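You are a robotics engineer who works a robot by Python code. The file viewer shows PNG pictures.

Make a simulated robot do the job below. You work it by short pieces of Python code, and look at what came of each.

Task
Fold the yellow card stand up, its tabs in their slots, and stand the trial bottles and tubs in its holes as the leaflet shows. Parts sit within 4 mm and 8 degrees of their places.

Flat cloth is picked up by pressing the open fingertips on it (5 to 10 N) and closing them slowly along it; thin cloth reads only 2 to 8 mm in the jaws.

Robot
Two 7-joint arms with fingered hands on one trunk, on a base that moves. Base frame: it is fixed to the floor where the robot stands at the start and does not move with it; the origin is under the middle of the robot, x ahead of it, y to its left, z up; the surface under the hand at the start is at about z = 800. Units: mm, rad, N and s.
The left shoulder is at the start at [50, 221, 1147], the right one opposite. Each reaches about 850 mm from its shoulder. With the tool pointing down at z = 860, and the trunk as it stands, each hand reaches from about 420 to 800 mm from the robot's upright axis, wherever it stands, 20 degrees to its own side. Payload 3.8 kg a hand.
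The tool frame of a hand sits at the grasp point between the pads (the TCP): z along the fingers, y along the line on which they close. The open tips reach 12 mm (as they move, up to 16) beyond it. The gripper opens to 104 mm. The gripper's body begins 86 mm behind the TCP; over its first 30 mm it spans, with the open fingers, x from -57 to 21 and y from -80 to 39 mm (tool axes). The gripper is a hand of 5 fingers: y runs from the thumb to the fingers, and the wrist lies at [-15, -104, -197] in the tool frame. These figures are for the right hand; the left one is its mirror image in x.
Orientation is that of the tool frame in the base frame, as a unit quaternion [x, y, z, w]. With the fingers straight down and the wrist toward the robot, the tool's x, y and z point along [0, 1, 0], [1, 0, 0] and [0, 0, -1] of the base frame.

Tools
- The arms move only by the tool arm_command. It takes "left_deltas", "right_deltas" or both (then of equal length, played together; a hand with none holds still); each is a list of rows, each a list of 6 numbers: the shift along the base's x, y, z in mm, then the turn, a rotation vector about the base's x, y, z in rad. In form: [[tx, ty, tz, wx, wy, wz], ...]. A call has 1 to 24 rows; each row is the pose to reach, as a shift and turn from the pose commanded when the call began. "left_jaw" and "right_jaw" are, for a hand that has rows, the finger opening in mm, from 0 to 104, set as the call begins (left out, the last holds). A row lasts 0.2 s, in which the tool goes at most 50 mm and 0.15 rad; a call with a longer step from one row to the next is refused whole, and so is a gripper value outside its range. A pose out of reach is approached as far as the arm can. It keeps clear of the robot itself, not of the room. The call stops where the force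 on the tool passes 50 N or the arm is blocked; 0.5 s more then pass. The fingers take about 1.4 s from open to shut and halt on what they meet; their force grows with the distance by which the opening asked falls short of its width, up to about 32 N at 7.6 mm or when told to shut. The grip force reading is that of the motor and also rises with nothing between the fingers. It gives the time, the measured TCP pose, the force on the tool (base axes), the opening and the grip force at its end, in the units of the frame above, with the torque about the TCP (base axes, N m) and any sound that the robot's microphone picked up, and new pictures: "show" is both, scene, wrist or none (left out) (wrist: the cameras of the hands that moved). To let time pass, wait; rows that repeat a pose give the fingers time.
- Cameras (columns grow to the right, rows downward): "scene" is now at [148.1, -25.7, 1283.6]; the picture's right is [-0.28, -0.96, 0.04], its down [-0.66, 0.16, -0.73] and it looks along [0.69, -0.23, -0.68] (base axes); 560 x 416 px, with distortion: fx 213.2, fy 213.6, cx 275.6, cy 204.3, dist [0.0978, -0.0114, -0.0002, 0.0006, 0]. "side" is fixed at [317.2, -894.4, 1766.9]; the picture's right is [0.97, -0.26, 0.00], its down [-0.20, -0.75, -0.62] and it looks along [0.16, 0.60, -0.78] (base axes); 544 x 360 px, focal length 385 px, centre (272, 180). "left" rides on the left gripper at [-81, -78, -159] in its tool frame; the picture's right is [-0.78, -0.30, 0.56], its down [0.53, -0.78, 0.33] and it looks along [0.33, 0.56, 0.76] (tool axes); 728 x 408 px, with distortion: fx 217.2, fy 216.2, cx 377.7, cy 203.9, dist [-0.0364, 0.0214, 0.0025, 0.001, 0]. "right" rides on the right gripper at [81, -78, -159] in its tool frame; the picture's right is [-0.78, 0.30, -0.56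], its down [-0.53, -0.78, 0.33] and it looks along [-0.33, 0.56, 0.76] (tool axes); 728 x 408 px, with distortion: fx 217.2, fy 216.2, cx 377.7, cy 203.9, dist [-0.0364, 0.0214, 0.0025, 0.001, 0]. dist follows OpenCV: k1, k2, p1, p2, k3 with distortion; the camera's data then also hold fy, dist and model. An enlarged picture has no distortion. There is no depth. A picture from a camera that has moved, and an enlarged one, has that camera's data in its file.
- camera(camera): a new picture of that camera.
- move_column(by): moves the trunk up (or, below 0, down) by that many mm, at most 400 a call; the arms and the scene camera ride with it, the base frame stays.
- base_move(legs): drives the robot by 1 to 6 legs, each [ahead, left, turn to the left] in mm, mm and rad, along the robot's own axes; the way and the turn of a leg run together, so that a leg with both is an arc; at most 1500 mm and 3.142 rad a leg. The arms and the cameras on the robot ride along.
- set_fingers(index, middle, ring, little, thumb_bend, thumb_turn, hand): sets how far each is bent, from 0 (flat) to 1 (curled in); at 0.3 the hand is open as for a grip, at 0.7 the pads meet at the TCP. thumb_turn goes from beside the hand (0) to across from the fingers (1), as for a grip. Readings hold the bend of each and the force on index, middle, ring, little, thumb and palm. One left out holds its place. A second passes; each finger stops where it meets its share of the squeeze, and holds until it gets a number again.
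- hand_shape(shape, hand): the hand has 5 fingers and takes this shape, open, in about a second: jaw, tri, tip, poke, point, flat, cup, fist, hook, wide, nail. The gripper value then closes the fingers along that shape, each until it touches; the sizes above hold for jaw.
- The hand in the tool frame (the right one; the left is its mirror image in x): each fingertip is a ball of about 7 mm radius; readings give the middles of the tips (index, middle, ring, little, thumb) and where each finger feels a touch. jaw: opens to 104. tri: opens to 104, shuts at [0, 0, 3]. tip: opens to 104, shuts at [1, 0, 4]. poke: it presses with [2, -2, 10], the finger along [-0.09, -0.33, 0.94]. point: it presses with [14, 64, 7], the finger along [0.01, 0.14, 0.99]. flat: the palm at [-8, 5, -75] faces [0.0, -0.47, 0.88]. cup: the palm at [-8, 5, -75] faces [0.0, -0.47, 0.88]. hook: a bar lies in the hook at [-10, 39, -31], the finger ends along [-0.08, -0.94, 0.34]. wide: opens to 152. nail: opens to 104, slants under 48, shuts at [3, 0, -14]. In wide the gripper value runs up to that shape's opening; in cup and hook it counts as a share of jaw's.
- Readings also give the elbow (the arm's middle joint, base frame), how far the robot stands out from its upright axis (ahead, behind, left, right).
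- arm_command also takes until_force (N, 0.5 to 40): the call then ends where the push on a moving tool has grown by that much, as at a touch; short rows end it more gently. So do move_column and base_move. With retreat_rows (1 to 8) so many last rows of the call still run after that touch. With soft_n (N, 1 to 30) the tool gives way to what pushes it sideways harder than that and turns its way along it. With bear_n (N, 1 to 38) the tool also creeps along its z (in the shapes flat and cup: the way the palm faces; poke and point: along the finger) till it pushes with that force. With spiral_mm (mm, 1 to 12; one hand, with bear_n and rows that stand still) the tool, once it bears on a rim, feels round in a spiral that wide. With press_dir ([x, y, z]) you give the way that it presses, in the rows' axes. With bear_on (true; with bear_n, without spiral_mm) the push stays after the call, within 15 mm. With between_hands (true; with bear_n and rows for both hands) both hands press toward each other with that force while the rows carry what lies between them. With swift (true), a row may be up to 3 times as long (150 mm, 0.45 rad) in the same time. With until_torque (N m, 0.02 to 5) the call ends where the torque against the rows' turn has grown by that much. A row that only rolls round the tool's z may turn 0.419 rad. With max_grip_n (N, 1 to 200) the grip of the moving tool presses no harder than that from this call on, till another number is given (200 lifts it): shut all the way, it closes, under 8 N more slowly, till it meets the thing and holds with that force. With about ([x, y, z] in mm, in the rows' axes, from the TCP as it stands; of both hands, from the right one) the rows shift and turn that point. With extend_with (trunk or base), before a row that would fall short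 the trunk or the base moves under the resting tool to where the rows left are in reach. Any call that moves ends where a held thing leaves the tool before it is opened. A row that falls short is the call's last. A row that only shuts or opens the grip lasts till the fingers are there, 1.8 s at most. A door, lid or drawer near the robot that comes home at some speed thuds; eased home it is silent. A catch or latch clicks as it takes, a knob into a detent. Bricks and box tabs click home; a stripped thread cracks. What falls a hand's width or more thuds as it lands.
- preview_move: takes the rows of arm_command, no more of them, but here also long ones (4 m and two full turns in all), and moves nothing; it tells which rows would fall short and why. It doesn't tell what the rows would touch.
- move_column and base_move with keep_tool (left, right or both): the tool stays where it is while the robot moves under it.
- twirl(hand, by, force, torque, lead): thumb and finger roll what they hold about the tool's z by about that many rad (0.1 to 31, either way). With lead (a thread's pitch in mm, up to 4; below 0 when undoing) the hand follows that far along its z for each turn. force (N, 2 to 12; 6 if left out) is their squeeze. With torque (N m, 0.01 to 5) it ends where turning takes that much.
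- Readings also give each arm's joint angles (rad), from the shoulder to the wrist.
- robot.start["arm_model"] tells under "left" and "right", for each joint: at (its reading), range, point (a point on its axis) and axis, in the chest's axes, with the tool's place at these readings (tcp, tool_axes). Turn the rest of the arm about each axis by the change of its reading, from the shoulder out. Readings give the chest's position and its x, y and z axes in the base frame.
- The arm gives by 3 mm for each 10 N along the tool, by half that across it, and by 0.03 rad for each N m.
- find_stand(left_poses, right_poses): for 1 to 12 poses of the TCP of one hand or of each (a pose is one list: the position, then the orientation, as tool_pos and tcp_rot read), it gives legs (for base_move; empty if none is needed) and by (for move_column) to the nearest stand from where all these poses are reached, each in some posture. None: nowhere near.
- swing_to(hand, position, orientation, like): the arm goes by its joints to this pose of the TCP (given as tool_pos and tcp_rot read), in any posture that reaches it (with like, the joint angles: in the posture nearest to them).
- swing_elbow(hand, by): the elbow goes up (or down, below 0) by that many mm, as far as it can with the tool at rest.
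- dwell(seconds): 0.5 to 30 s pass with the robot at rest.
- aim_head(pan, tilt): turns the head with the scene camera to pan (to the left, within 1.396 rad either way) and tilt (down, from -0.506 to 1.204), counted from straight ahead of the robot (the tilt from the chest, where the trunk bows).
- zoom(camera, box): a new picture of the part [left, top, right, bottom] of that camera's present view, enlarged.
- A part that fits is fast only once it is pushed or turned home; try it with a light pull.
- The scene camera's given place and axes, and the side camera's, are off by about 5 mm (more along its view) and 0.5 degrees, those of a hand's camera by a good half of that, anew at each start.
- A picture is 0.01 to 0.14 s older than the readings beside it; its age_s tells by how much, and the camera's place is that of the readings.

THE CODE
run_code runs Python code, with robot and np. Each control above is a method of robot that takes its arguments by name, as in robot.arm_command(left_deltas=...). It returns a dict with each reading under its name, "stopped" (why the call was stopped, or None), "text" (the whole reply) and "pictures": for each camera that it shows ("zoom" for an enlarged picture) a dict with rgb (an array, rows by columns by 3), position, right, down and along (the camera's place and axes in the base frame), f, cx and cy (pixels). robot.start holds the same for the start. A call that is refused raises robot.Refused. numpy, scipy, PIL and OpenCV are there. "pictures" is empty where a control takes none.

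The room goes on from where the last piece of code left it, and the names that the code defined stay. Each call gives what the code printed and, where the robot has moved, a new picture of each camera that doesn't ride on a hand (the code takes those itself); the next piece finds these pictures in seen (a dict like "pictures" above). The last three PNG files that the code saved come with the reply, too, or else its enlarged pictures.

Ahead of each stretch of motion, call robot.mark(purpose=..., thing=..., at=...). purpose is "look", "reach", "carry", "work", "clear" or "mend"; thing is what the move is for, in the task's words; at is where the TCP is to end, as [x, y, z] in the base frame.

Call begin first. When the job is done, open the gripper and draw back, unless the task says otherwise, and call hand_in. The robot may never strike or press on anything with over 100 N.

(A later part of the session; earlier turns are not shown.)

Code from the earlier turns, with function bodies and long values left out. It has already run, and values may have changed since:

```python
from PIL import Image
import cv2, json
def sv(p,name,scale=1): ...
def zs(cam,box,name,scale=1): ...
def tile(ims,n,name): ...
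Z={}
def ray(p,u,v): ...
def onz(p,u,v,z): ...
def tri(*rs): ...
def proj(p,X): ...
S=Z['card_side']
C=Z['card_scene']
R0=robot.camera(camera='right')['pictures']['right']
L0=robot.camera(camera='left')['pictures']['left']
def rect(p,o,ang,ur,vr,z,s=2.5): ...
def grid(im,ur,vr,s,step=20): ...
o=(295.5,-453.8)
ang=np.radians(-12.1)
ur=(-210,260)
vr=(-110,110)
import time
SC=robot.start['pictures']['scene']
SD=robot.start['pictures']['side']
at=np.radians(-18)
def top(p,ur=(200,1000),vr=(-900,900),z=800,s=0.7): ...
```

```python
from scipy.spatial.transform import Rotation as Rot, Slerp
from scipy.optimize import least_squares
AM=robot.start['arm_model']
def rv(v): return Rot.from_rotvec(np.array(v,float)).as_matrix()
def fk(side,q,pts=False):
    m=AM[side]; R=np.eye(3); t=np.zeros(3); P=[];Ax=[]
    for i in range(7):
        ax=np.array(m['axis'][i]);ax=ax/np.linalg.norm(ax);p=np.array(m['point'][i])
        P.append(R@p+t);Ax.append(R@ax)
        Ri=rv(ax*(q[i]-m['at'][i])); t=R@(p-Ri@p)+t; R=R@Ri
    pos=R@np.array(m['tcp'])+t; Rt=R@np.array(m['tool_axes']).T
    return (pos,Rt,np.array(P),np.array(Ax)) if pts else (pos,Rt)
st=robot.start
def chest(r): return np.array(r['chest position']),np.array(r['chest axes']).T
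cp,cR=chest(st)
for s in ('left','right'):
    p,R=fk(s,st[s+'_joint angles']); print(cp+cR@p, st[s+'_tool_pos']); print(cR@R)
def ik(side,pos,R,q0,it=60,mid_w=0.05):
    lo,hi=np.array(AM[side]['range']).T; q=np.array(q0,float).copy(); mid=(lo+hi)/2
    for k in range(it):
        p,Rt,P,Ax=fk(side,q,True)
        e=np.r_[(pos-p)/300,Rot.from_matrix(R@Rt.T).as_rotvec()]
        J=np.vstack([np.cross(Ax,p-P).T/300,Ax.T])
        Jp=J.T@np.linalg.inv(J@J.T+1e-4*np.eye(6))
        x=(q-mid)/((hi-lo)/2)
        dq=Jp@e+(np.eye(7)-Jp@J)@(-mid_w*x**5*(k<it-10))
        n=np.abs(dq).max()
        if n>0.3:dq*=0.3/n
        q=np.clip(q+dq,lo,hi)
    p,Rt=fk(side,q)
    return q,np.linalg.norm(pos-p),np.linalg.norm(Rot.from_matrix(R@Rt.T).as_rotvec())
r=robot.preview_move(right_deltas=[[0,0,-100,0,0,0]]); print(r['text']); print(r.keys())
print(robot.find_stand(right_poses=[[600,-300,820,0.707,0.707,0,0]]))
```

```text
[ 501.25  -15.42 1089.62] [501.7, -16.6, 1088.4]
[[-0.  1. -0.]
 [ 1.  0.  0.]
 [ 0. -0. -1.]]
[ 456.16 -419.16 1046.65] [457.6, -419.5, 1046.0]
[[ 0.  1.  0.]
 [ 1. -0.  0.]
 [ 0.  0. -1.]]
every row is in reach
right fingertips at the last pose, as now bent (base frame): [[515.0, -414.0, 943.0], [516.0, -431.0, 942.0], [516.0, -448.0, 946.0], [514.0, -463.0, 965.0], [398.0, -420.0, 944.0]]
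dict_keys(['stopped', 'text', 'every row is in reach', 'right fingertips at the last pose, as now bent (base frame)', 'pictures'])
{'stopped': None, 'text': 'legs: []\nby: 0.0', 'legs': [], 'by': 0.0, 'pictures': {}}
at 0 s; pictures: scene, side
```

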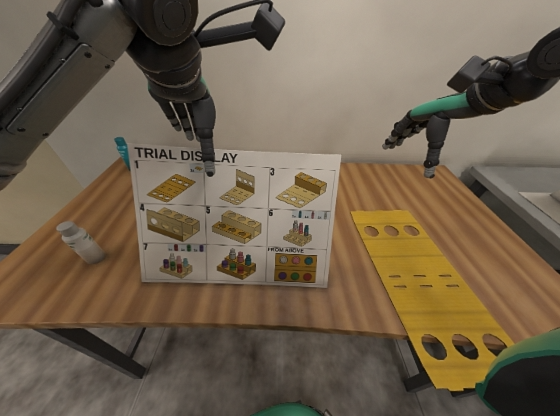

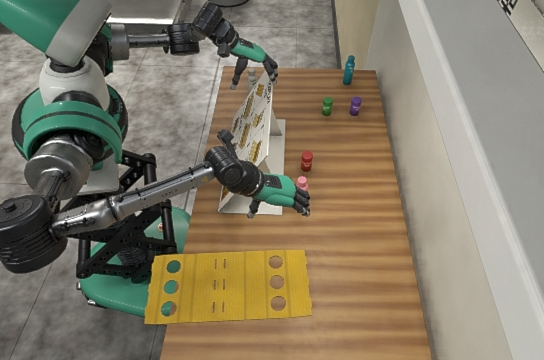

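```python
def chain(t1,t2,t3,L1,L2,s,u1=68):
    # returns u,z of a point s along the inner wall, and total angle
    u=u1+L1*np.cos(t1)+L2*np.cos(t1+t2)+s*np.cos(t1+t2+t3)
    z=L1*np.sin(t1)+L2*np.sin(t1+t2)+s*np.sin(t1+t2+t3)
    return u,z,t1+t2+t3
def rollposes(D,y0,var,n=28):
    out=[]
    for k in np.linspace(0,3,n):
        t1=np.clip(k,0,1)*np.pi/2;t2=np.clip(k-1,0,1)*np.pi/2;t3=np.clip(k-2,0,1)*np.pi/2
        u,z,th=chain(t1,t2,t3,56,56,30)
        nn=np.array([0,np.sin(th),np.cos(th)]); y=-nn if var=='P' else nn
        zt=np.array([1.,0,0]); out.append((np.array([D-13,y0-u,801+z]),np.c_[np.cross(y,zt),y,zt]))
    return out
rng=np.random.default_rng(0)
def trypath(side,poses,cp,cR,ntry=8,q0s=None):
    lo,hi=np.array(AM[side]['range']).T; res=[]
    for t in range(ntry if q0s is None else len(q0s)):
        q=rng.uniform(lo*0.8,hi*0.8) if q0s is None else np.array(q0s[t]); qs=[];ok=True
        for i,(p,R) in enumerate(poses):
            q2,e1,e2=ik(side,cR.T@(p-cp),cR.T@R,q,it=60 if i==0 else 18)
            if e1>2 or e2>0.02: ok=False;break
            qs.append(q2);q=q2
        if ok:
            qs=np.array(qs); marg=np.minimum(qs-lo,hi-qs).min(); res.append((marg,np.abs(np.diff(qs,axis=0)).max() if len(qs)>1 else 0,qs))
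    return sorted(res,key=lambda a:-a[0])
t0=time.time()
for var in 'PQ':
  for D in (600,680):
    for dz in (0,-150):
        res=trypath('right',rollposes(D,-30,var),cp+[0,0,dz],cR,6)
        print(var,D,dz,len(res),[(round(a,2),round(b,2)) for a,b,c in res], res[0][2][[0,9,18,27]] if res else '')
print(time.time()-t0)
```

```text
P 600 0 1 [(np.float64(0.06), np.float64(0.35))] [[ 0.13 -0.31  0.22  1.87 -0.   -0.89  2.76]
 [ 0.29 -0.13 -0.56  1.65 -1.5  -1.23  2.85]
 [ 0.6   0.19 -1.14  1.13 -1.92 -1.3   2.29]
 [ 0.67  0.68 -1.17  1.66 -1.52 -0.36  0.75]]
P 600 -150 0 [] 
P 680 0 1 [(np.float64(0.04), np.float64(0.25))] [[ 0.43 -0.34  0.35  1.55 -0.07 -0.84  2.7 ]
 [ 0.54 -0.18 -0.49  1.32 -1.45 -1.17  2.94]
 [ 0.84 -0.02 -1.2   0.62 -1.84 -1.32  2.53]
 [ 0.96  0.56 -1.38  1.33 -1.68 -0.39  1.14]]
P 680 -150 3 [(np.float64(0.08), np.float64(0.34)), (np.float64(0.08), np.float64(0.34)), (np.float64(0.08), np.float64(0.34))] [[ 0.57 -0.32  0.24  1.81 -0.16 -1.25  2.83]
 [ 0.76 -0.12 -0.56  1.56 -1.17 -1.36  2.56]
 [ 0.86  0.26 -1.1   1.34 -1.62 -1.08  2.06]
 [ 1.25  0.74 -1.43  1.7  -0.75 -0.34  0.4 ]]
Q 600 0 3 [(np.float64(0.1), np.float64(0.53)), (np.float64(0.1), np.float64(0.64)), (np.float64(0.09), np.float64(0.35))] [[ 0.66  0.61 -1.32  1.05 -1.75 -1.47  2.72]
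 [ 0.99  1.01 -1.32  1.98 -1.   -0.38  0.53]
 [ 1.57  0.34 -1.96  1.73  0.36 -1.25 -1.3 ]
 [ 1.36 -0.08 -2.24  1.13  0.21 -1.91 -2.37]]
Q 600 -150 4 [(np.float64(0.09), np.float64(0.43)), (np.float64(0.08), np.float64(0.49)), (np.float64(0.07), np.float64(0.42)), (np.float64(0.07), np.float64(0.39))] [[ 1.24  0.96 -1.9   1.69 -1.31 -1.55  2.45]
 [ 1.82  1.11 -1.82  2.17 -0.37 -0.43  0.36]
 [ 2.12  0.32 -2.08  1.9   0.83 -1.19 -1.28]
 [ 1.96 -0.13 -2.39  1.58  0.75 -1.92 -2.25]]
Q 680 0 0 [] 
Q 680 -150 3 [(np.float64(0.19), np.float64(0.44)), (np.float64(0.11), np.float64(0.63)), (np.float64(0.11), np.float64(0.59))] [[ 0.59  0.63 -0.76  1.37 -1.93 -0.95  2.58]
 [ 0.76  0.51 -0.44  1.84 -2.29  0.56  1.52]
 [ 1.51  0.35 -1.43  1.59 -2.64  1.33  1.29]
 [ 1.84 -0.13 -2.37  1.24 -2.52  1.73  0.71]]
16.30890154838562
at 0 s; pictures: none, as the robot has not moved
```

```python
RT=rv([0,0,at])
def toT(X): return RT.T@np.array(X,float)
def toB(X): return RT@np.array(X,float)
X,e=tri(ray(SC,341,154),ray(SD,268,156.5)); print('leaflet top right',toT(X),e)
X,e=tri(ray(SC,341,154),ray(R0,358/1.6,181/1.6)); print('leaflet top right',toT(X),e)
def pose(r,side): return np.array(r[side+'_tool_pos'],float),Rot.from_quat(r[side+'_tcp_rot']).as_matrix()
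def rows_from(p0,R0_,poses): return [list(map(float,np.r_[p-p0,Rot.from_matrix(R@R0_.T).as_rotvec()])) for p,R in poses]
p0,Rr0=pose(st,'right')
for D in (580,660,740):
  for y0 in (-150,-30,80):
    for dz in (0,150):
        P=rollposes(D,y0,'P',13)
        pre=[(np.array([D-60,y0-200,950.]),P[8][1]),(np.array([D-60,y0-200,900.]),P[4][1]),(P[0][0]-[60,0,0],P[0][1])]
        seq=[(p+[0,0,dz],R) for p,R in pre+P]
        r=robot.preview_move(right_deltas=rows_from(p0,Rr0,seq))
        print(D,y0,dz,r['text'].split('right fingertips')[0][:330].replace('\n',' | '))
```

```text
leaflet top right [ 538.17 -110.58 1062.33] [np.float64(5.559685337405036), np.float64(5.559685337405205)]
leaflet top right [ 540.44 -110.3  1061.41] [np.float64(4.726786099250905), np.float64(4.726786099250902)]
580 -150 0 every row is in reach | 
580 -150 150 every row is in reach | 
580 -30 0 every row is in reach | 
580 -30 150 right hand would fall short: row 1 (row 1: joint 4 at its end (1 is at the shoulder); short by 81.0 mm and 0.628 rad; another posture of the arm reaches the last pose; with extend_with the robot looks for a place from which the rows are in reach) | 
580 80 0 right hand would fall short: row 5, 6, 7, 8, 9, 10, 11, 12, 13, 14, 15, 16 (row 5: the arm would meet the robot's body; short by 3.0 mm and 0.244 rad; another posture of the arm reaches the last pose; with extend_with the robot looks for a place from which the rows are in reach) | 
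580 80 150 right hand would fall short: row 1, 2, 3, 6 (row 1: joint 4 at its end (1 is at the shoulder); short by 184.0 mm and 0.925 rad; another posture of the arm reaches the last pose; with extend_with the robot looks for a place from which the rows are in reach) | 
660 -150 0 every row is in reach | 
660 -150 150 every row is in reach | 
660 -30 0 every row is in reach | 
660 -30 150 right hand would fall short: row 7, 8, 9, 10, 11, 12, 13, 14, 15, 16 (row 7: the arm would meet the other arm; short by 17.0 mm and 0.14 rad; another posture of the arm reaches the last pose; with extend_with the robot looks for a place from which the rows are in reach) | 
660 80 0 right hand would fall short: row 5, 6, 7, 8, 9, 10, 11, 12, 13, 14, 15, 16 (row 5: the arm would meet the robot's body; short by 2.0 mm and 0.192 rad; another posture of the arm reaches the last pose; with extend_with the robot looks for a place from which the rows are in reach) | 
660 80 150 right hand would fall short: row 6, 7, 8, 9, 10, 11, 12, 13, 14, 15, 16 (row 6: the arm would meet the robot's body; short by 56.0 mm and 0.436 rad; another posture of the arm reaches the last pose; with extend_with the robot looks for a place from which the rows are in reach) | 
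740 -150 0 right hand would fall short: row 12 (row 12: the arm is stretched; short by 4.0 mm and 0.035 rad; another posture of the arm reaches the last pose; with extend_with the robot looks for a place from which the rows are in reach) | 
740 -150 150 every row is in reach | 
740 -30 0 right hand would fall short: row 8, 9, 10, 11, 12, 13, 14, 15, 16 (row 8: the arm would meet the robot's body; short by 51.0 mm and 0.401 rad; another posture of the arm reaches the last pose; with extend_with the robot looks for a place from which the rows are in reach) | 
740 -30 150 right hand would fall short: row 7, 8, 9, 10, 11, 12, 13, 14, 15, 16 (row 7: the arm would meet the other arm; short by 18.0 mm and 0.157 rad; another posture of the arm reaches the last pose; with extend_with the robot looks for a place from which the rows are in reach) | 
740 80 0 right hand would fall short: row 2, 5, 6, 7, 8, 9, 10, 11, 12, 13, 14, 15, 16 (row 2: joint 7 at its end (1 is at the shoulder); short by 3.0 mm and 0.105 rad; another posture of the arm reaches the last pose; with extend_with the robot looks for a place from which the rows are in reach) | 
740 80 150 right hand would fall short: row 6, 7, 8, 9, 10, 11, 12, 13, 14, 15, 16 (row 6: the arm would meet the robot's body; short by 55.0 mm and 0.436 rad; another posture of the arm reaches the last pose; with extend_with the robot looks for a place from which the rows are in reach) |
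at 0 s; pictures: scene, side
```

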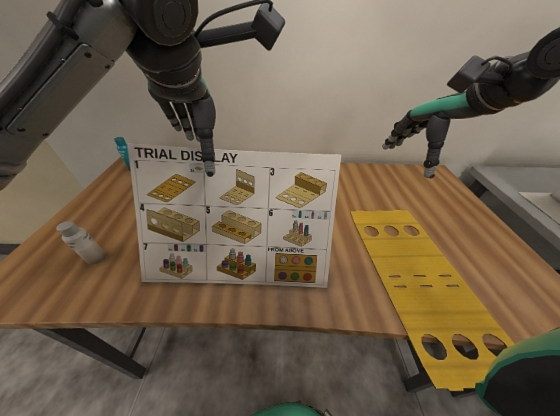

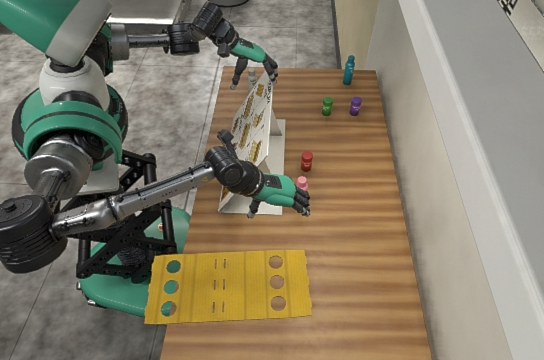

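```python
robot.mark(purpose='look',thing='floor to the right of the table',at=list(st['right_tool_pos']))
r=robot.aim_head(pan=-1.25,tilt=0.7)
sv(r['pictures']['scene'],'a.png',2)
SC2=r['pictures']['scene']
```

```text
at 2 s; pictures: scene, side, a.png
```

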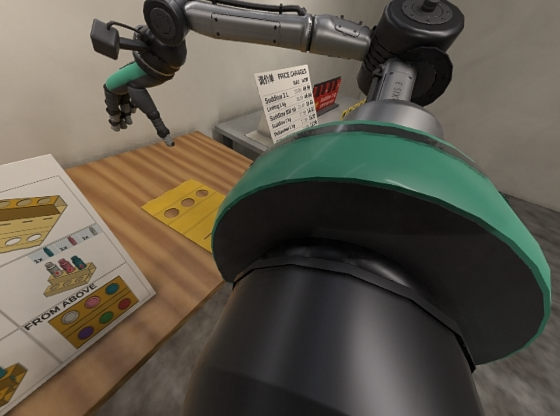

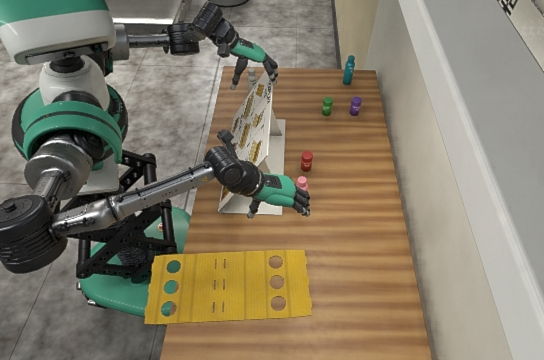

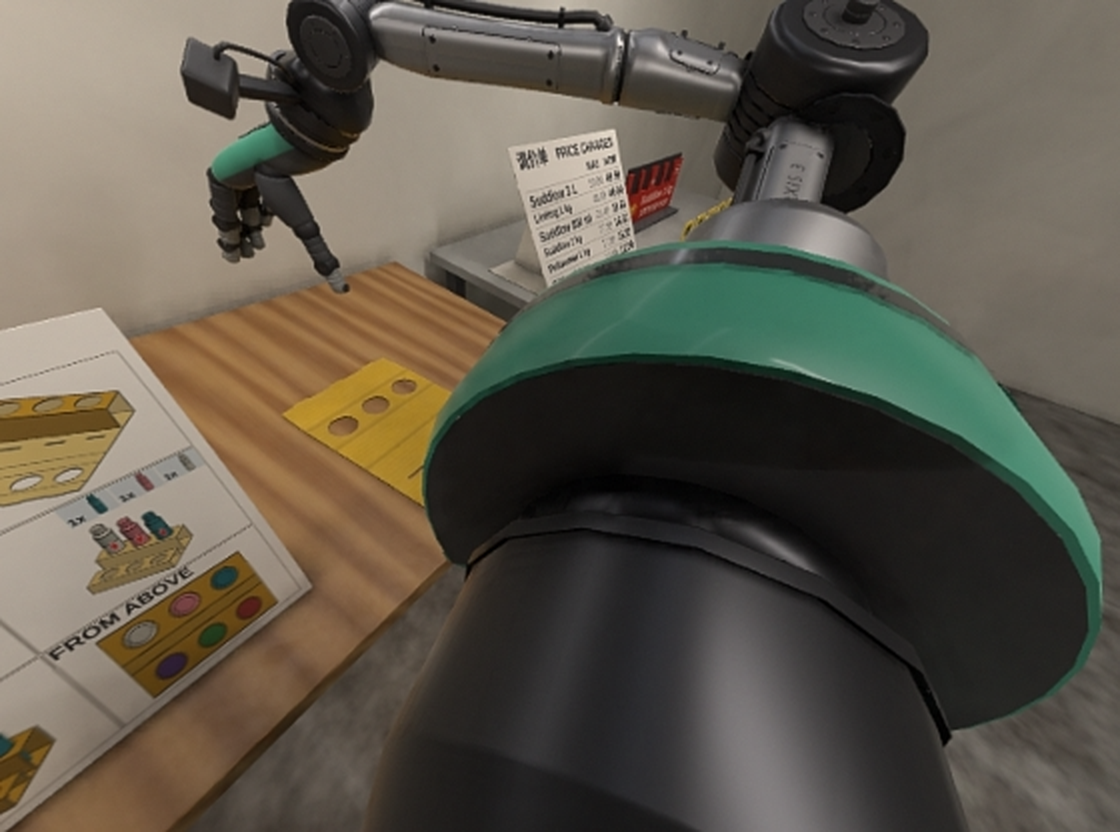

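```python
def rollposes2(D,y0,L1,s,n=13,order='123'):
    out=[]
    for k in np.linspace(0,3,n):
        if order=='123': t1,t2,t3=[np.clip(k-i,0,1)*np.pi/2 for i in range(3)]
        elif order=='all': t1=t2=t3=k/3*np.pi/2
        else: t1=np.clip(k,0,1)*np.pi/2; t2=t3=np.clip(k-1,0,2)/2*np.pi/2
        u,z,th=chain(t1,t2,t3,L1,56,s)
        y=-np.array([0,np.sin(th),np.cos(th)]); zt=np.array([1.,0,0]); out.append((np.array([D-15,y0-u,801+z]),np.c_[np.cross(y,zt),y,zt]))
    return out
def short(r): return r['text'].split('fingertips')[0][:210].replace('\n',' | ')
for D in (540,580,620):
  for y0 in (-60,-20,20,60):
    for dz in (0,60):
        o_=[]
        for L1,s in ((56,30),(30,14)):
            P=rollposes2(D,y0,L1,s,13,'1-23')
            pre=[(np.array([D-60,-260,950.]),P[8][1]),(np.array([D-60,-260,900.]),P[4][1]),(P[0][0]-[60,0,0],P[0][1])]
            seq=[(p+[0,0,dz],R) for p,R in pre+P]
            t=robot.preview_move(right_deltas=rows_from(p0,Rr0,seq))['text']
            o_.append('ok' if t.startswith('every') else t[28:130])
        print(D,y0,dz,o_)
```

```text
540 -60 0 ['ok', " row 6, 7, 8, 9, 10, 11, 12, 13, 14, 15, 16 (row 6: the arm would meet the robot's body; short by 39.0"]
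540 -60 60 ['ok', 'ok']
540 -20 0 [" row 6, 7, 8, 9, 10, 11, 12, 13, 14, 15, 16 (row 6: the arm would meet the robot's body; short by 53.0", " row 5, 6, 7, 8, 9, 10, 11, 12, 13, 14, 15, 16 (row 5: the arm would meet the robot's body; short by 1"]
540 -20 60 ['ok', " row 5, 6 (row 5: the arm would meet the robot's body; short by 1.0 mm and 0.07 rad; another posture o"]
540 20 0 [" row 5, 6, 7, 8, 9, 10, 11, 12, 13, 14, 15, 16 (row 5: the arm would meet the robot's body; short by 1", " row 5, 6, 7, 8, 9, 10, 11, 12, 13, 14, 15, 16 (row 5: the arm would meet the robot's body; short by 2"]
540 20 60 [" row 5, 6 (row 5: the arm would meet the robot's body; short by 1.0 mm and 0.052 rad; another posture ", " row 5, 6, 7 (row 5: the arm would meet the robot's body; short by 1.0 mm and 0.157 rad; another postu"]
540 60 0 [" row 5, 6, 7, 8, 9, 10, 11, 12, 13, 14, 15, 16 (row 5: the arm would meet the robot's body; short by 2", " row 5, 6, 7, 8, 9, 10, 11, 12, 13 (row 5: the arm would meet the robot's body; short by 3.0 mm and 0."]
540 60 60 [" row 5, 6 (row 5: the arm would meet the robot's body; short by 1.0 mm and 0.14 rad; another posture o", " row 5, 6, 7, 8 (row 5: the arm would meet the robot's body; short by 2.0 mm and 0.244 rad; another po"]
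580 -60 0 ['ok', " row 6, 7, 8, 9, 10, 11, 12, 13, 14, 15, 16 (row 6: the arm would meet the robot's body; short by 37.0"]
580 -60 60 ['ok', 'ok']
580 -20 0 ['ok', " row 5, 6, 7, 8, 9, 10, 11, 12, 13, 14, 15, 16 (row 5: the arm would meet the robot's body; short by 1"]
580 -20 60 ['ok', " row 6 (row 6: the arm would meet the robot's body; short by 38.0 mm and 0.419 rad; another posture of"]
580 20 0 [" row 5, 6, 7, 8, 9, 10, 11, 12, 13, 14, 15, 16 (row 5: the arm would meet the robot's body; short by 1", " row 5, 6, 7, 8, 9, 10, 11, 12, 13, 14, 15, 16 (row 5: the arm would meet the robot's body; short by 2"]
580 20 60 ['ok', " row 5, 6, 7 (row 5: the arm would meet the robot's body; short by 1.0 mm and 0.14 rad; another postur"]
580 60 0 [" row 5, 6, 7, 8, 9, 10, 11, 12, 13, 14, 15, 16 (row 5: the arm would meet the robot's body; short by 2", " row 5, 6, 7, 8, 9, 10, 11, 12, 13, 14, 15, 16 (row 5: the arm would meet the robot's body; short by 3"]
580 60 60 [" row 5, 6 (row 5: the arm would meet the robot's body; short by 1.0 mm and 0.087 rad; another posture ", " row 5, 6, 7, 8, 9 (row 5: the arm would meet the robot's body; short by 2.0 mm and 0.209 rad; another"]
620 -60 0 ['ok', 'ok']
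620 -60 60 ['ok', 'ok']
620 -20 0 ['ok', " row 6, 7, 8, 9, 10, 11, 12, 13, 14, 15, 16 (row 6: the arm would meet the robot's body; short by 40.0"]
620 -20 60 ['ok', 'ok']
620 20 0 [" row 6, 7, 8, 9, 10, 11, 12, 13, 14, 15, 16 (row 6: the arm would meet the robot's body; short by 57.0", " row 5, 6, 7, 8, 9, 10, 11, 12, 13, 14, 15, 16 (row 5: the arm would meet the robot's body; short by 1"]
620 20 60 ['ok', " row 5, 6, 7, 8, 9, 10, 11 (row 5: the arm would meet the robot's body; short by 1.0 mm and 0.07 rad; "]
620 60 0 [" row 5, 6, 7, 8, 9, 10, 11, 12, 13, 14, 15, 16 (row 5: the arm would meet the robot's body; short by 1", " row 5, 6, 7, 8, 9, 10, 11, 12, 13, 14, 15, 16 (row 5: the arm would meet the robot's body; short by 2"]
620 60 60 [" row 5, 6, 7, 8, 9, 10, 11, 12 (row 5: the arm would meet the robot's body; short by 1.0 mm and 0.07 r", " row 5, 6, 7, 8, 9, 10, 11 (row 5: the arm would meet the robot's body; short by 2.0 mm and 0.175 rad;"]
at 2 s; pictures: scene, side
```

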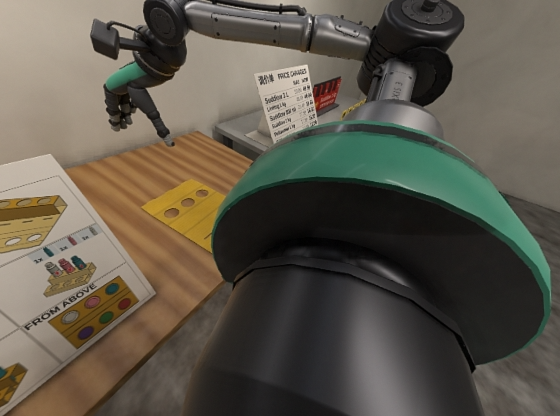

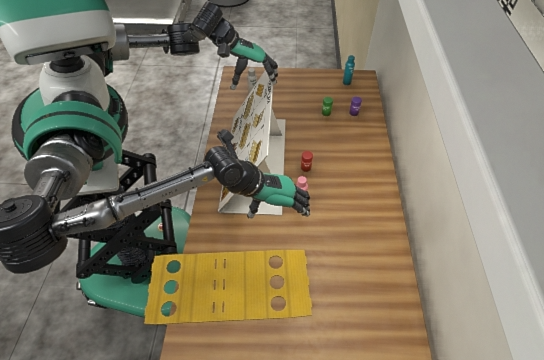

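```python
def palmdown(yaw):
    z=np.array([np.cos(yaw),np.sin(yaw),0]);y=np.array([0,0,1.]);return np.c_[np.cross(y,z),y,z]
pl0,Rl0=pose(st,'left')
for ra,rb in ((-316,-325),(-316,-360)):
  for side,(pp,RR) in (('left',(pl0,Rl0)),('right',(p0,Rr0))):
    for y_s in (50,65):
        A=np.array([262-ra,-433-rb,803.]);B=np.array([288-ra,-415+163-rb,803.])
        z0=palmdown(np.radians(y_s))[:,2]
        seq=[(A-60*z0+[0,0,60],palmdown(np.radians(y_s-15))),(A-50*z0,palmdown(np.radians(y_s)))]+[(A+(B-A)*k,palmdown(np.radians(y_s-96*k))) for k in np.linspace(0,1,7)]
        t=robot.preview_move(**{side+'_deltas':rows_from(pp,RR,seq)})['text']
        print(ra,rb,side,y_s,'ok' if t.startswith('every') else t[:200])
for D in (600,620):
  for y0 in (-90,-120):
        o_=[]
        for L1,s in ((56,30),(30,14)):
            P=rollposes2(D,y0,L1,s,13,'1-23')
            pre=[(np.array([D-60,-260,950.]),P[8][1]),(np.array([D-60,-260,900.]),P[4][1]),(P[0][0]-[60,0,0],P[0][1])]
            t=robot.preview_move(right_deltas=rows_from(p0,Rr0,pre+P))['text']
            o_.append('ok' if t.startswith('every') else t[28:130])
        print(D,y0,o_)
```

```text
-316 -325 left 50 left hand would fall short: row 1, 2, 3, 4, 5, 6, 9 (row 1: joint 2 at its end (1 is at the shoulder); short by 55.0 mm and 0.349 rad; another posture of the arm reaches the last pose; with extend_wit
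-316 -325 left 65 left hand would fall short: row 1, 2, 3, 4, 5, 6, 9 (row 1: joint 2, 6 at its end (1 is at the shoulder); short by 112.0 mm and 0.716 rad; another posture of the arm reaches the last pose; with extend
-316 -325 right 50 right hand would fall short: row 7, 8, 9 (row 7: the arm is stretched; short by 4.0 mm and 0.035 rad; no clear posture reaches the last pose from here; it does with the base 71.0 mm ahead and 71.0 to 
-316 -325 right 65 right hand would fall short: row 2, 3, 4, 8, 9 (row 2: the arm is stretched; short by 9.0 mm and 0.035 rad; the last pose is in reach with the trunk moved by -150.0 mm; with extend_with the robot look
-316 -360 left 50 left hand would fall short: row 1, 2, 3, 4, 5, 9 (row 1: the arm would meet the robot's body; short by 38.0 mm and 0.244 rad; another posture of the arm reaches the last pose; with extend_with the rob
-316 -360 left 65 left hand would fall short: row 1, 2, 3, 4, 5, 6, 9 (row 1: joint 2, 6 at its end (1 is at the shoulder); short by 99.0 mm and 0.681 rad; another posture of the arm reaches the last pose; with extend_
-316 -360 right 50 right hand would fall short: row 2, 3, 4, 7, 8, 9 (row 2: joint 7 at its end (1 is at the shoulder); short by 45.0 mm and 0.209 rad; no clear posture reaches the last pose from here; it does with the 
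-316 -360 right 65 right hand would fall short: row 2, 3, 8, 9 (row 2: the arm is stretched; short by 5.0 mm and 0.017 rad; the last pose is in reach with the trunk moved by -150.0 mm; with extend_with the robot looks f
600 -90 ['ok', 'ok']
600 -120 ['ok', 'ok']
620 -90 ['ok', 'ok']
620 -120 ['ok', 'ok']
at 2 s; pictures: scene, side
```

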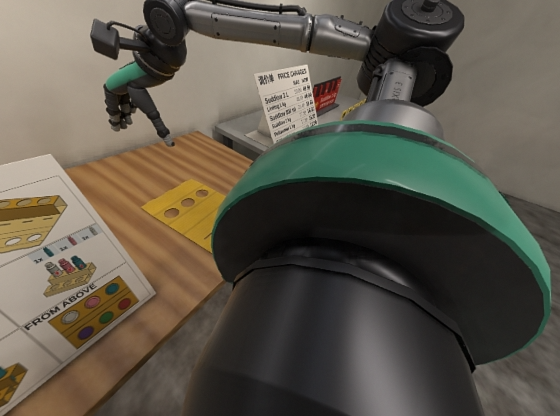

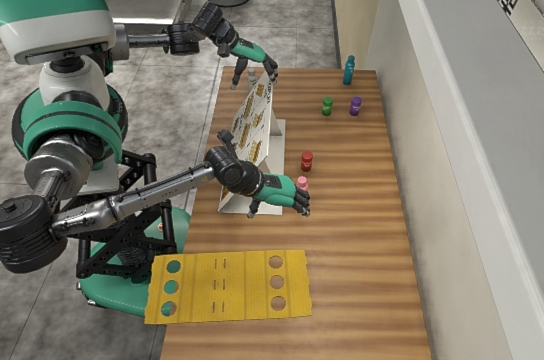

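```python
for dz in (100,160):
 for ra,rb in ((-316,-315),(-296,-330)):
  for side,(pp,RR) in (('left',(pl0,Rl0)),('right',(p0,Rr0))):
    for y_s in (45,60):
        A=np.array([262-ra,-433-rb,803.+dz]);B=np.array([288-ra,-425+163-rb,803.+dz])
        z0=palmdown(np.radians(y_s))[:,2]
        seq=[(A-60*z0+[0,0,40],palmdown(np.radians(y_s-15))),(A-50*z0,palmdown(np.radians(y_s)))]+[(A+(B-A)*k,palmdown(np.radians(y_s-96*k))) for k in np.linspace(0,1,7)]
        t=robot.preview_move(**{side+'_deltas':rows_from(pp,RR,seq)})['text']
        print(dz,ra,rb,side,y_s,'ok' if t.startswith('every') else t[26:150])
 for D in (590,620):
  for y0 in (-90,-110):
        o_=[]
        for L1,s in ((56,30),(30,14)):
            P=rollposes2(D,y0,L1,s,13,'1-23')
            pre=[(np.array([D-60,-300,850.]),P[8][1]),(np.array([D-60,-300,850.]),P[4][1]),(P[0][0]-[60,0,0],P[0][1])]
            t=robot.preview_move(right_deltas=rows_from(p0,Rr0,[(p+[0,0,dz],R) for p,R in pre+P]))['text']
            o_.append('ok' if t.startswith('every') else t[28:130])
        print(dz,D,y0,o_)
```

```text
100 -316 -315 left 45 : row 1, 2, 3, 4, 9 (row 1: the arm would meet the robot's body; short by 27.0 mm and 0.227 rad; another posture of the arm 
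100 -316 -315 left 60 : row 1, 2, 3, 4, 5, 6, 7 (row 1: joint 2, 6 at its end (1 is at the shoulder); short by 83.0 mm and 0.663 rad; another post
100 -316 -315 right 45 t: row 8, 9 (row 8: the arm would meet the robot's body; short by 15.0 mm and 0.157 rad; the last pose is in reach with the 
100 -316 -315 right 60 t: row 9 (row 9: the arm is stretched; short by 12.0 mm and 0.105 rad; the last pose is in reach with the trunk moved by -10
100 -296 -330 left 45 : row 1, 2, 3, 4, 5, 6, 7, 9 (row 1: joint 2, 6 at its end (1 is at the shoulder); short by 63.0 mm and 0.541 rad; another p
100 -296 -330 left 60 : row 1, 2, 3, 4, 5, 6, 7, 8 (row 1: joint 2, 6 at its end (1 is at the shoulder); short by 79.0 mm and 0.681 rad; another p
100 -296 -330 right 45 t: row 8, 9 (row 8: the arm would meet the robot's body; short by 19.0 mm and 0.192 rad; no clear posture reaches the last p
100 -296 -330 right 60 t: row 9 (row 9: the arm is stretched; short by 13.0 mm and 0.122 rad; the last pose is in reach with the trunk moved by -10
100 590 -90 ['ok', 'ok']
100 590 -110 ['ok', 'ok']
100 620 -90 ['ok', 'ok']
100 620 -110 ['ok', 'ok']
160 -316 -315 left 45 : row 1, 2, 3, 4, 5, 6, 9 (row 1: joint 2, 6 at its end (1 is at the shoulder); short by 50.0 mm and 0.489 rad; another post
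160 -316 -315 left 60 : row 1, 2, 3, 4, 5, 6, 7 (row 1: joint 2, 6 at its end (1 is at the shoulder); short by 68.0 mm and 0.646 rad; another post
160 -316 -315 right 45 t: row 8, 9 (row 8: the arm would meet the robot's body; short by 9.0 mm and 0.087 rad; the last pose is in reach with the t
160 -316 -315 right 60 ok
160 -296 -330 left 45 : row 1, 2, 3, 4, 5, 6, 7, 9 (row 1: joint 2, 6 at its end (1 is at the shoulder); short by 47.0 mm and 0.506 rad; another p
160 -296 -330 left 60 : row 1, 2, 3, 4, 5, 6, 7, 8 (row 1: joint 2, 6 at its end (1 is at the shoulder); short by 62.0 mm and 0.646 rad; another p
160 -296 -330 right 45 t: row 8, 9 (row 8: the arm would meet the robot's body; short by 18.0 mm and 0.192 rad; the last pose is in reach with the 
160 -296 -330 right 60 ok
160 590 -90 ['ok', 'ok']
160 590 -110 [' row 5, 6, 7, 8, 9, 10, 11, 12, 13 (row 5: joint 1, 7 at its end (1 is at the shoulder); short by 8.0 ', 'ok']
160 620 -90 [' row 9, 10, 11, 12 (row 9: the arm would meet the other arm; short by 20.0 mm and 0.384 rad; another p', 'ok']
160 620 -110 ['ok', 'ok']
at 2 s; pictures: scene, side
```

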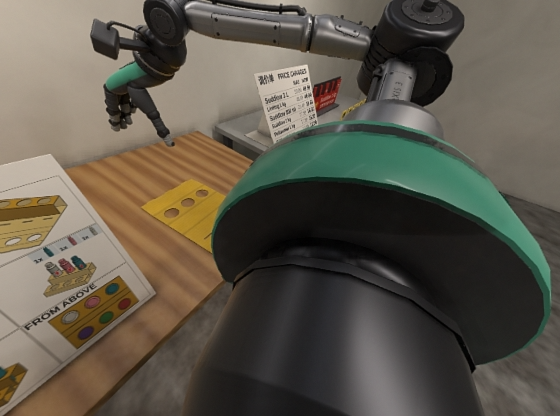

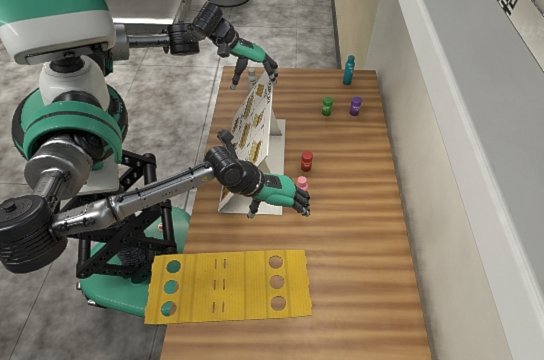

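```python
STATE={'r':r}
CMD={}
def upd(r,sync=('left','right')):
    STATE['r']=r
    for s in sync:
        if s+'_tool_pos' in r: CMD[s]=poseT(r,s)
    return r
def poseT(r,s):
    p,R=pose(r,s); return RT.T@p,RT.T@R
def robT(r=None):
    x,y,h=(r or STATE['r'])['robot x, y, heading']; p=toT([x,y,0]); return np.array([p[0],p[1],h-at])
def leg(a,b,h,frm=None):
    a0,b0,h0=robT() if frm is None else frm
    d=rv([0,0,-h0])[:2,:2]@np.array([a-a0,b-b0]); th=h-h0
    V=np.eye(2) if abs(th)<1e-6 else np.array([[np.sin(th),-(1-np.cos(th))],[1-np.cos(th),np.sin(th)]])/th
    v=np.linalg.solve(V,d); return [float(v[0]),float(v[1]),float(th)]
def mark(purpose,thing,pT): robot.mark(purpose=purpose,thing=thing,at=[round(float(x),1) for x in toB(pT)])
def rep(r=None,sides=('left','right')):
    r=r or STATE['r']
    print('t',r.get('time_s'),'stopped',r['stopped'],'robT',robT(r),'chest',r['chest position'],np.array(r['chest axes'])[0])
    for s in sides:
        p,R=poseT(r,s)
        print(' ',s,'pT',p,'z',R[:,2],'y',R[:,1],'F',toT(r[s+'_contact_force']),'M',toT(r[s+'_moment']),'w',r[s+'_width'],'g',r[s+'_grasp_force'],'ff',r[s+'_finger forces'],'\n    q',r[s+'_joint angles'],'elbow',toT(r[s+'_elbow']))
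    for k in r:
        if 'sound' in k or 'hear' in k or 'short' in k: print('  ',k,r[k])
upd(r)
mark('reach','yellow card',[262,-433,803])
r=upd(robot.base_move(legs=[leg(-306,-325,0)])); rep(r)
if not r['stopped']:
    r=upd(robot.move_column(by=-150)); rep(r)
    r=upd(robot.aim_head(pan=-0.12,tilt=0.5)); print(r['text'])
```

```text
t 5.3 stopped None robT [-314.85 -334.47    0.  ] chest [-389.8, -223.9, 1151.5] [ 0.94 -0.3  -0.14]
  left pT [ 189.75 -348.73 1089.5 ] z [-0.  0. -1.] y [ 1.    0.01 -0.  ] F [ 0.91 -1.18 -0.8 ] M [-0.03 -0.01 -0.04] w 103.8 g 0.1 ff [0.1, 0.0, 0.0, 0.0, 0.1, 0.0] 
    q [1.457, 0.199, -0.895, 1.787, 0.698, -2.011, 1.061] elbow [  21.96  -76.98 1090.4 ]
  right pT [ 145.83 -752.68 1045.1 ] z [-0. -0. -1.] y [ 1.    0.01 -0.  ] F [ 0.42  0.66 -0.1 ] M [-0.01  0.02 -0.01] w 103.6 g 0.0 ff [0.1, 0.0, 0.0, 0.0, 0.0, 0.0] 
    q [0.616, 1.958, -0.393, 2.014, 1.723, -0.906, 0.347] elbow [-281.35 -832.7  1248.6 ]
t 7.7 stopped None robT [-314.98 -334.4     0.  ] chest [-330.6, -244.9, 984.7] [ 0.89 -0.28 -0.37]
  left pT [ 187.61 -347.01  940.4 ] z [ 0.  0. -1.] y [1.   0.01 0.  ] F [-0.38  0.51  0.  ] M [ 0.01 -0.05  0.02] w 103.8 g 0.1 ff [0.0, 0.0, 0.0, 0.1, 0.1, 0.0] 
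    q [1.93, 0.316, -1.051, 1.951, 1.037, -2.016, 1.344] elbow [ 83.86 -46.46 981.4 ]
  right pT [ 143.87 -751.84  896.5 ] z [ 0.  0. -1.] y [1. 0. 0.] F [ 0.38 -0.19 -0.9 ] M [ 0.02 -0.03 -0.03] w 103.6 g 0.0 ff [0.1, 0.1, 0.0, 0.1, 0.0, 0.0] 
    q [1.21, 2.128, -0.653, 2.169, 1.855, -0.941, 0.269] elbow [-286.54 -811.57 1081.7 ]
time_s: 9.5
left_tool_pos: [70.9, -390.8, 940.0]
left_tcp_rot: [0.807, 0.59, 0.001, -0.002]
left_contact_force: [0.4, -0.4, -1.0]
left_moment: [0.0, 0.03, -0.02]
left_width: 103.8
left_grasp_force: 0.0
left_shape: jaw
left_bend: [0.3, 0.3, 0.3, 0.3, 0.3, 0.97]
left_finger forces: [0.0, 0.1, 0.1, 0.1, 0.0, 0.0]
left_fingertips: [[-6.0, 58.0, 3.4], [11.4, 58.8, 3.4], [28.2, 60.7, 0.6], [42.7, 56.4, -18.9], [0.0, -58.5, 2.2]]
left_joint angles: [1.927, 0.316, -1.051, 1.951, 1.037, -2.016, 1.342]
left_elbow: [67.5, -70.2, 982.0]
right_tool_pos: [-93.8, -759.8, 895.1]
right_tcp_rot: [0.808, 0.589, 0.0, -0.001]
right_contact_force: [-0.6, 0.5, -0.2]
right_moment: [-0.01, -0.02, -0.02]
right_width: 103.6
right_grasp_force: 0.0
right_shape: jaw
right_bend: [0.3, 0.3, 0.3, 0.3, 0.3, 0.97]
right_finger forces: [0.0, 0.0, 0.0, 0.1, 0.0, 0.1]
right_fingertips: [[5.6, 58.7, 2.4], [-10.8, 59.6, 3.6], [-27.2, 58.8, -0.3], [-43.2, 57.0, -18.6], [0.3, -58.5, 2.2]]
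right_joint angles: [1.208, 2.128, -0.654, 2.169, 1.855, -0.941, 0.267]
right_elbow: [-521.7, -684.2, 1078.4]
trunk travel left (down, up): [-75.0, 381.0]
robot x, y, heading: [-402.7, -220.8, -0.312]
stands out: [578.0, 377.0, 351.0, 549.0]
chest position: [-329.0, -245.3, 985.3]
chest axes: [[0.8861, -0.2831, -0.3671], [0.3044, 0.9525, 0.0001], [0.3496, -0.1118, 0.9302]]
head pan, tilt: [-0.122, 0.497]
at 9 s; pictures: scene, side
```

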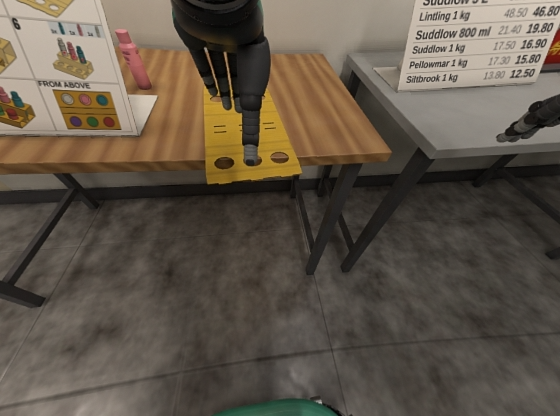

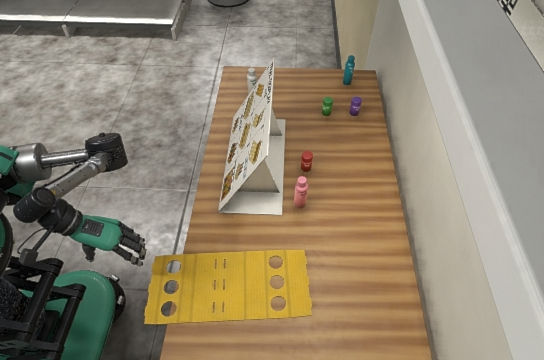

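```python
def picT(p):
    q=dict(p)
    for k in ('position','right','down','along'): q[k]=RT.T@np.array(p[k],float)
    return q
def cam(name): return picT(robot.camera(camera=name)['pictures'][name])
def zm(name,box): return picT(robot.zoom(camera=name,box=[int(x) for x in box])['pictures']['zoom'])
def zat(name,P,half,full=None):
    full=full or cam(name); c=proj(full,P); H,W=full['rgb'].shape[:2]
    hw=half;hh=half*H/W
    x=np.clip(c[0],hw,W-hw);y=np.clip(c[1],hh,H-hh)
    return zm(name,[x-hw,y-hh,x+hw,y+hh])
from scipy.interpolate import CubicSpline,PchipInterpolator
from scipy.spatial.transform import RotationSpline
def path(side,wps,step=35,rstep=0.13,n=None,smooth=True,ease=True):
    pts=[CMD[side]]+[(np.array(p,float),R) for p,R in wps]
    P=np.array([p for p,R in pts]);Rs=Rot.from_matrix(np.array([R for p,R in pts]))
    d=np.maximum(np.linalg.norm(np.diff(P,axis=0),axis=1)/step,(Rs[1:]*Rs[:-1].inv()).magnitude()/rstep)+1e-3
    t=np.r_[0,np.cumsum(d)]
    f=PchipInterpolator(t,P) if smooth else (lambda x: np.array([np.interp(x,t,P[:,i]) for i in range(3)]).T)
    sl=Slerp(t,Rs)
    N=n or max(1,int(np.ceil(t[-1]-0.02)))
    while True:
        tt=np.linspace(0,t[-1],N+1); tt[-1]=t[-1]
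        PP=f(tt);RR=sl(tt)
        if np.linalg.norm(np.diff(PP,axis=0),axis=1).max()<48 and (RR[1:]*RR[:-1].inv()).magnitude().max()<0.146: break
        N+=1
    return [(PP[i],RR[i].as_matrix()) for i in range(1,N+1)]
def rowsT(side,poses,base=None):
    p0,R0_=base or CMD[side]
    return [list(map(float,np.r_[RT@(p-p0),RT@Rot.from_matrix(R@R0_.T).as_rotvec()])) for p,R in poses]
def prev(left=None,right=None,n=330):
    kw={}
    if left: kw['left_deltas']=rowsT('left',left)
    if right: kw['right_deltas']=rowsT('right',right)
    t=robot.preview_move(**kw)['text']
    return 'ok' if t.startswith('every') else t[:n]
def run(left=None,right=None,**kw):
    L={'left':left,'right':right}; L={k:v for k,v in L.items() if v}
    N=max(len(v) for v in L.values())
    for k in L: L[k]=list(L[k])+[L[k][-1]]*(N-len(L[k]))
    nc=int(np.ceil(N/24)); cuts=np.linspace(0,N,nc+1).round().astype(int)
    for a,b in zip(cuts[:-1],cuts[1:]):
        k2=dict(kw)
        for s in L: k2[s+'_deltas']=rowsT(s,L[s][a:b])
        r=robot.arm_command(**k2); STATE['r']=r
        for s in L:
            p,R=poseT(r,s); pc,Rc=L[s][b-1]
            err=np.linalg.norm(p-pc); er=Rot.from_matrix(R@Rc.T).magnitude()
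            CMD[s]=(p,R) if (r['stopped'] or 'bear_n' in kw or err>8) else (pc,Rc)
            if (err>4 or er>0.04) and not r['stopped']: print('  off',s,p-pc,er)
        if r['stopped']: print('STOPPED',r['stopped']); break
    return r
def go(left=None,right=None,step=35,rstep=0.13,smooth=True,**kw):
    P={s:path(s,w,step,rstep,smooth=smooth) for s,w in (('left',left),('right',right)) if w}
    N=max(len(v) for v in P.values())
    P={s:path(s,w,step,rstep,n=N,smooth=smooth) for s,w in (('left',left),('right',right)) if w}
    return run(**P,**kw)
def down(yaw,tilt=0,roll=0):
    R=np.array([[0,1,0],[1,0,0],[0,0,-1.]])
    return rv([0,0,np.radians(yaw)])@rv([np.radians(roll),0,0])@rv([0,-np.radians(tilt),0])@R
SDt=cam('side'); SD1=SDt
BZ1=zm('side',[230,45,380,145]); BZ2=zm('side',[250,135,370,215]); 
c1=zm('scene',[150,60,450,280]); sv(c1,'a.png',2); sv(BZ1,'b.png',2); sv(BZ2,'c.png',2)
for y_s in (55,60,66):
    A=np.array([262,-433,803.]);B=np.array([288,-420+163,803.]); R_=palmdown(np.radians(y_s)); z0=R_[:,2]
    seq=[(A-130*z0+[0,0,30],palmdown(np.radians(y_s-15))),(A-50*z0,R_)]+[(A+(B-A)*k,palmdown(np.radians(y_s-96*k))) for k in np.linspace(0,1,7)]
    hold=[(np.array([330,-330,960.]),down(-60)),(np.array([364,-340,930.]),down(-90))]
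    print(y_s,prev(left=hold+[hold[-1]]*7,right=seq))
```

```text
55 right hand would fall short: row 1, 2, 3, 4, 5, 6, 7, 8, 9 (row 1: joint 2, 3 at its end (1 is at the shoulder); short by 61.0 mm and 0.454 rad; another posture of the arm reaches the last pose; with extend_with the robot looks for a place from which the rows are in reach)
left fingertips at the last pose, as now bent (base fram
60 right hand would fall short: row 1, 2, 3, 4, 5, 6, 7, 8, 9 (row 1: joint 3 at its end (1 is at the shoulder); short by 58.0 mm and 0.454 rad; another posture of the arm reaches the last pose; with extend_with the robot looks for a place from which the rows are in reach)
left fingertips at the last pose, as now bent (base frame):
66 right hand would fall short: row 1, 2, 3, 4, 5, 6, 7, 8, 9 (row 1: joint 3, 5 at its end (1 is at the shoulder); short by 59.0 mm and 0.471 rad; another posture of the arm reaches the last pose; with extend_with the robot looks for a place from which the rows are in reach)
left fingertips at the last pose, as now bent (base fram
at 9 s; pictures: scene, side, a.png, b.png, c.png
```

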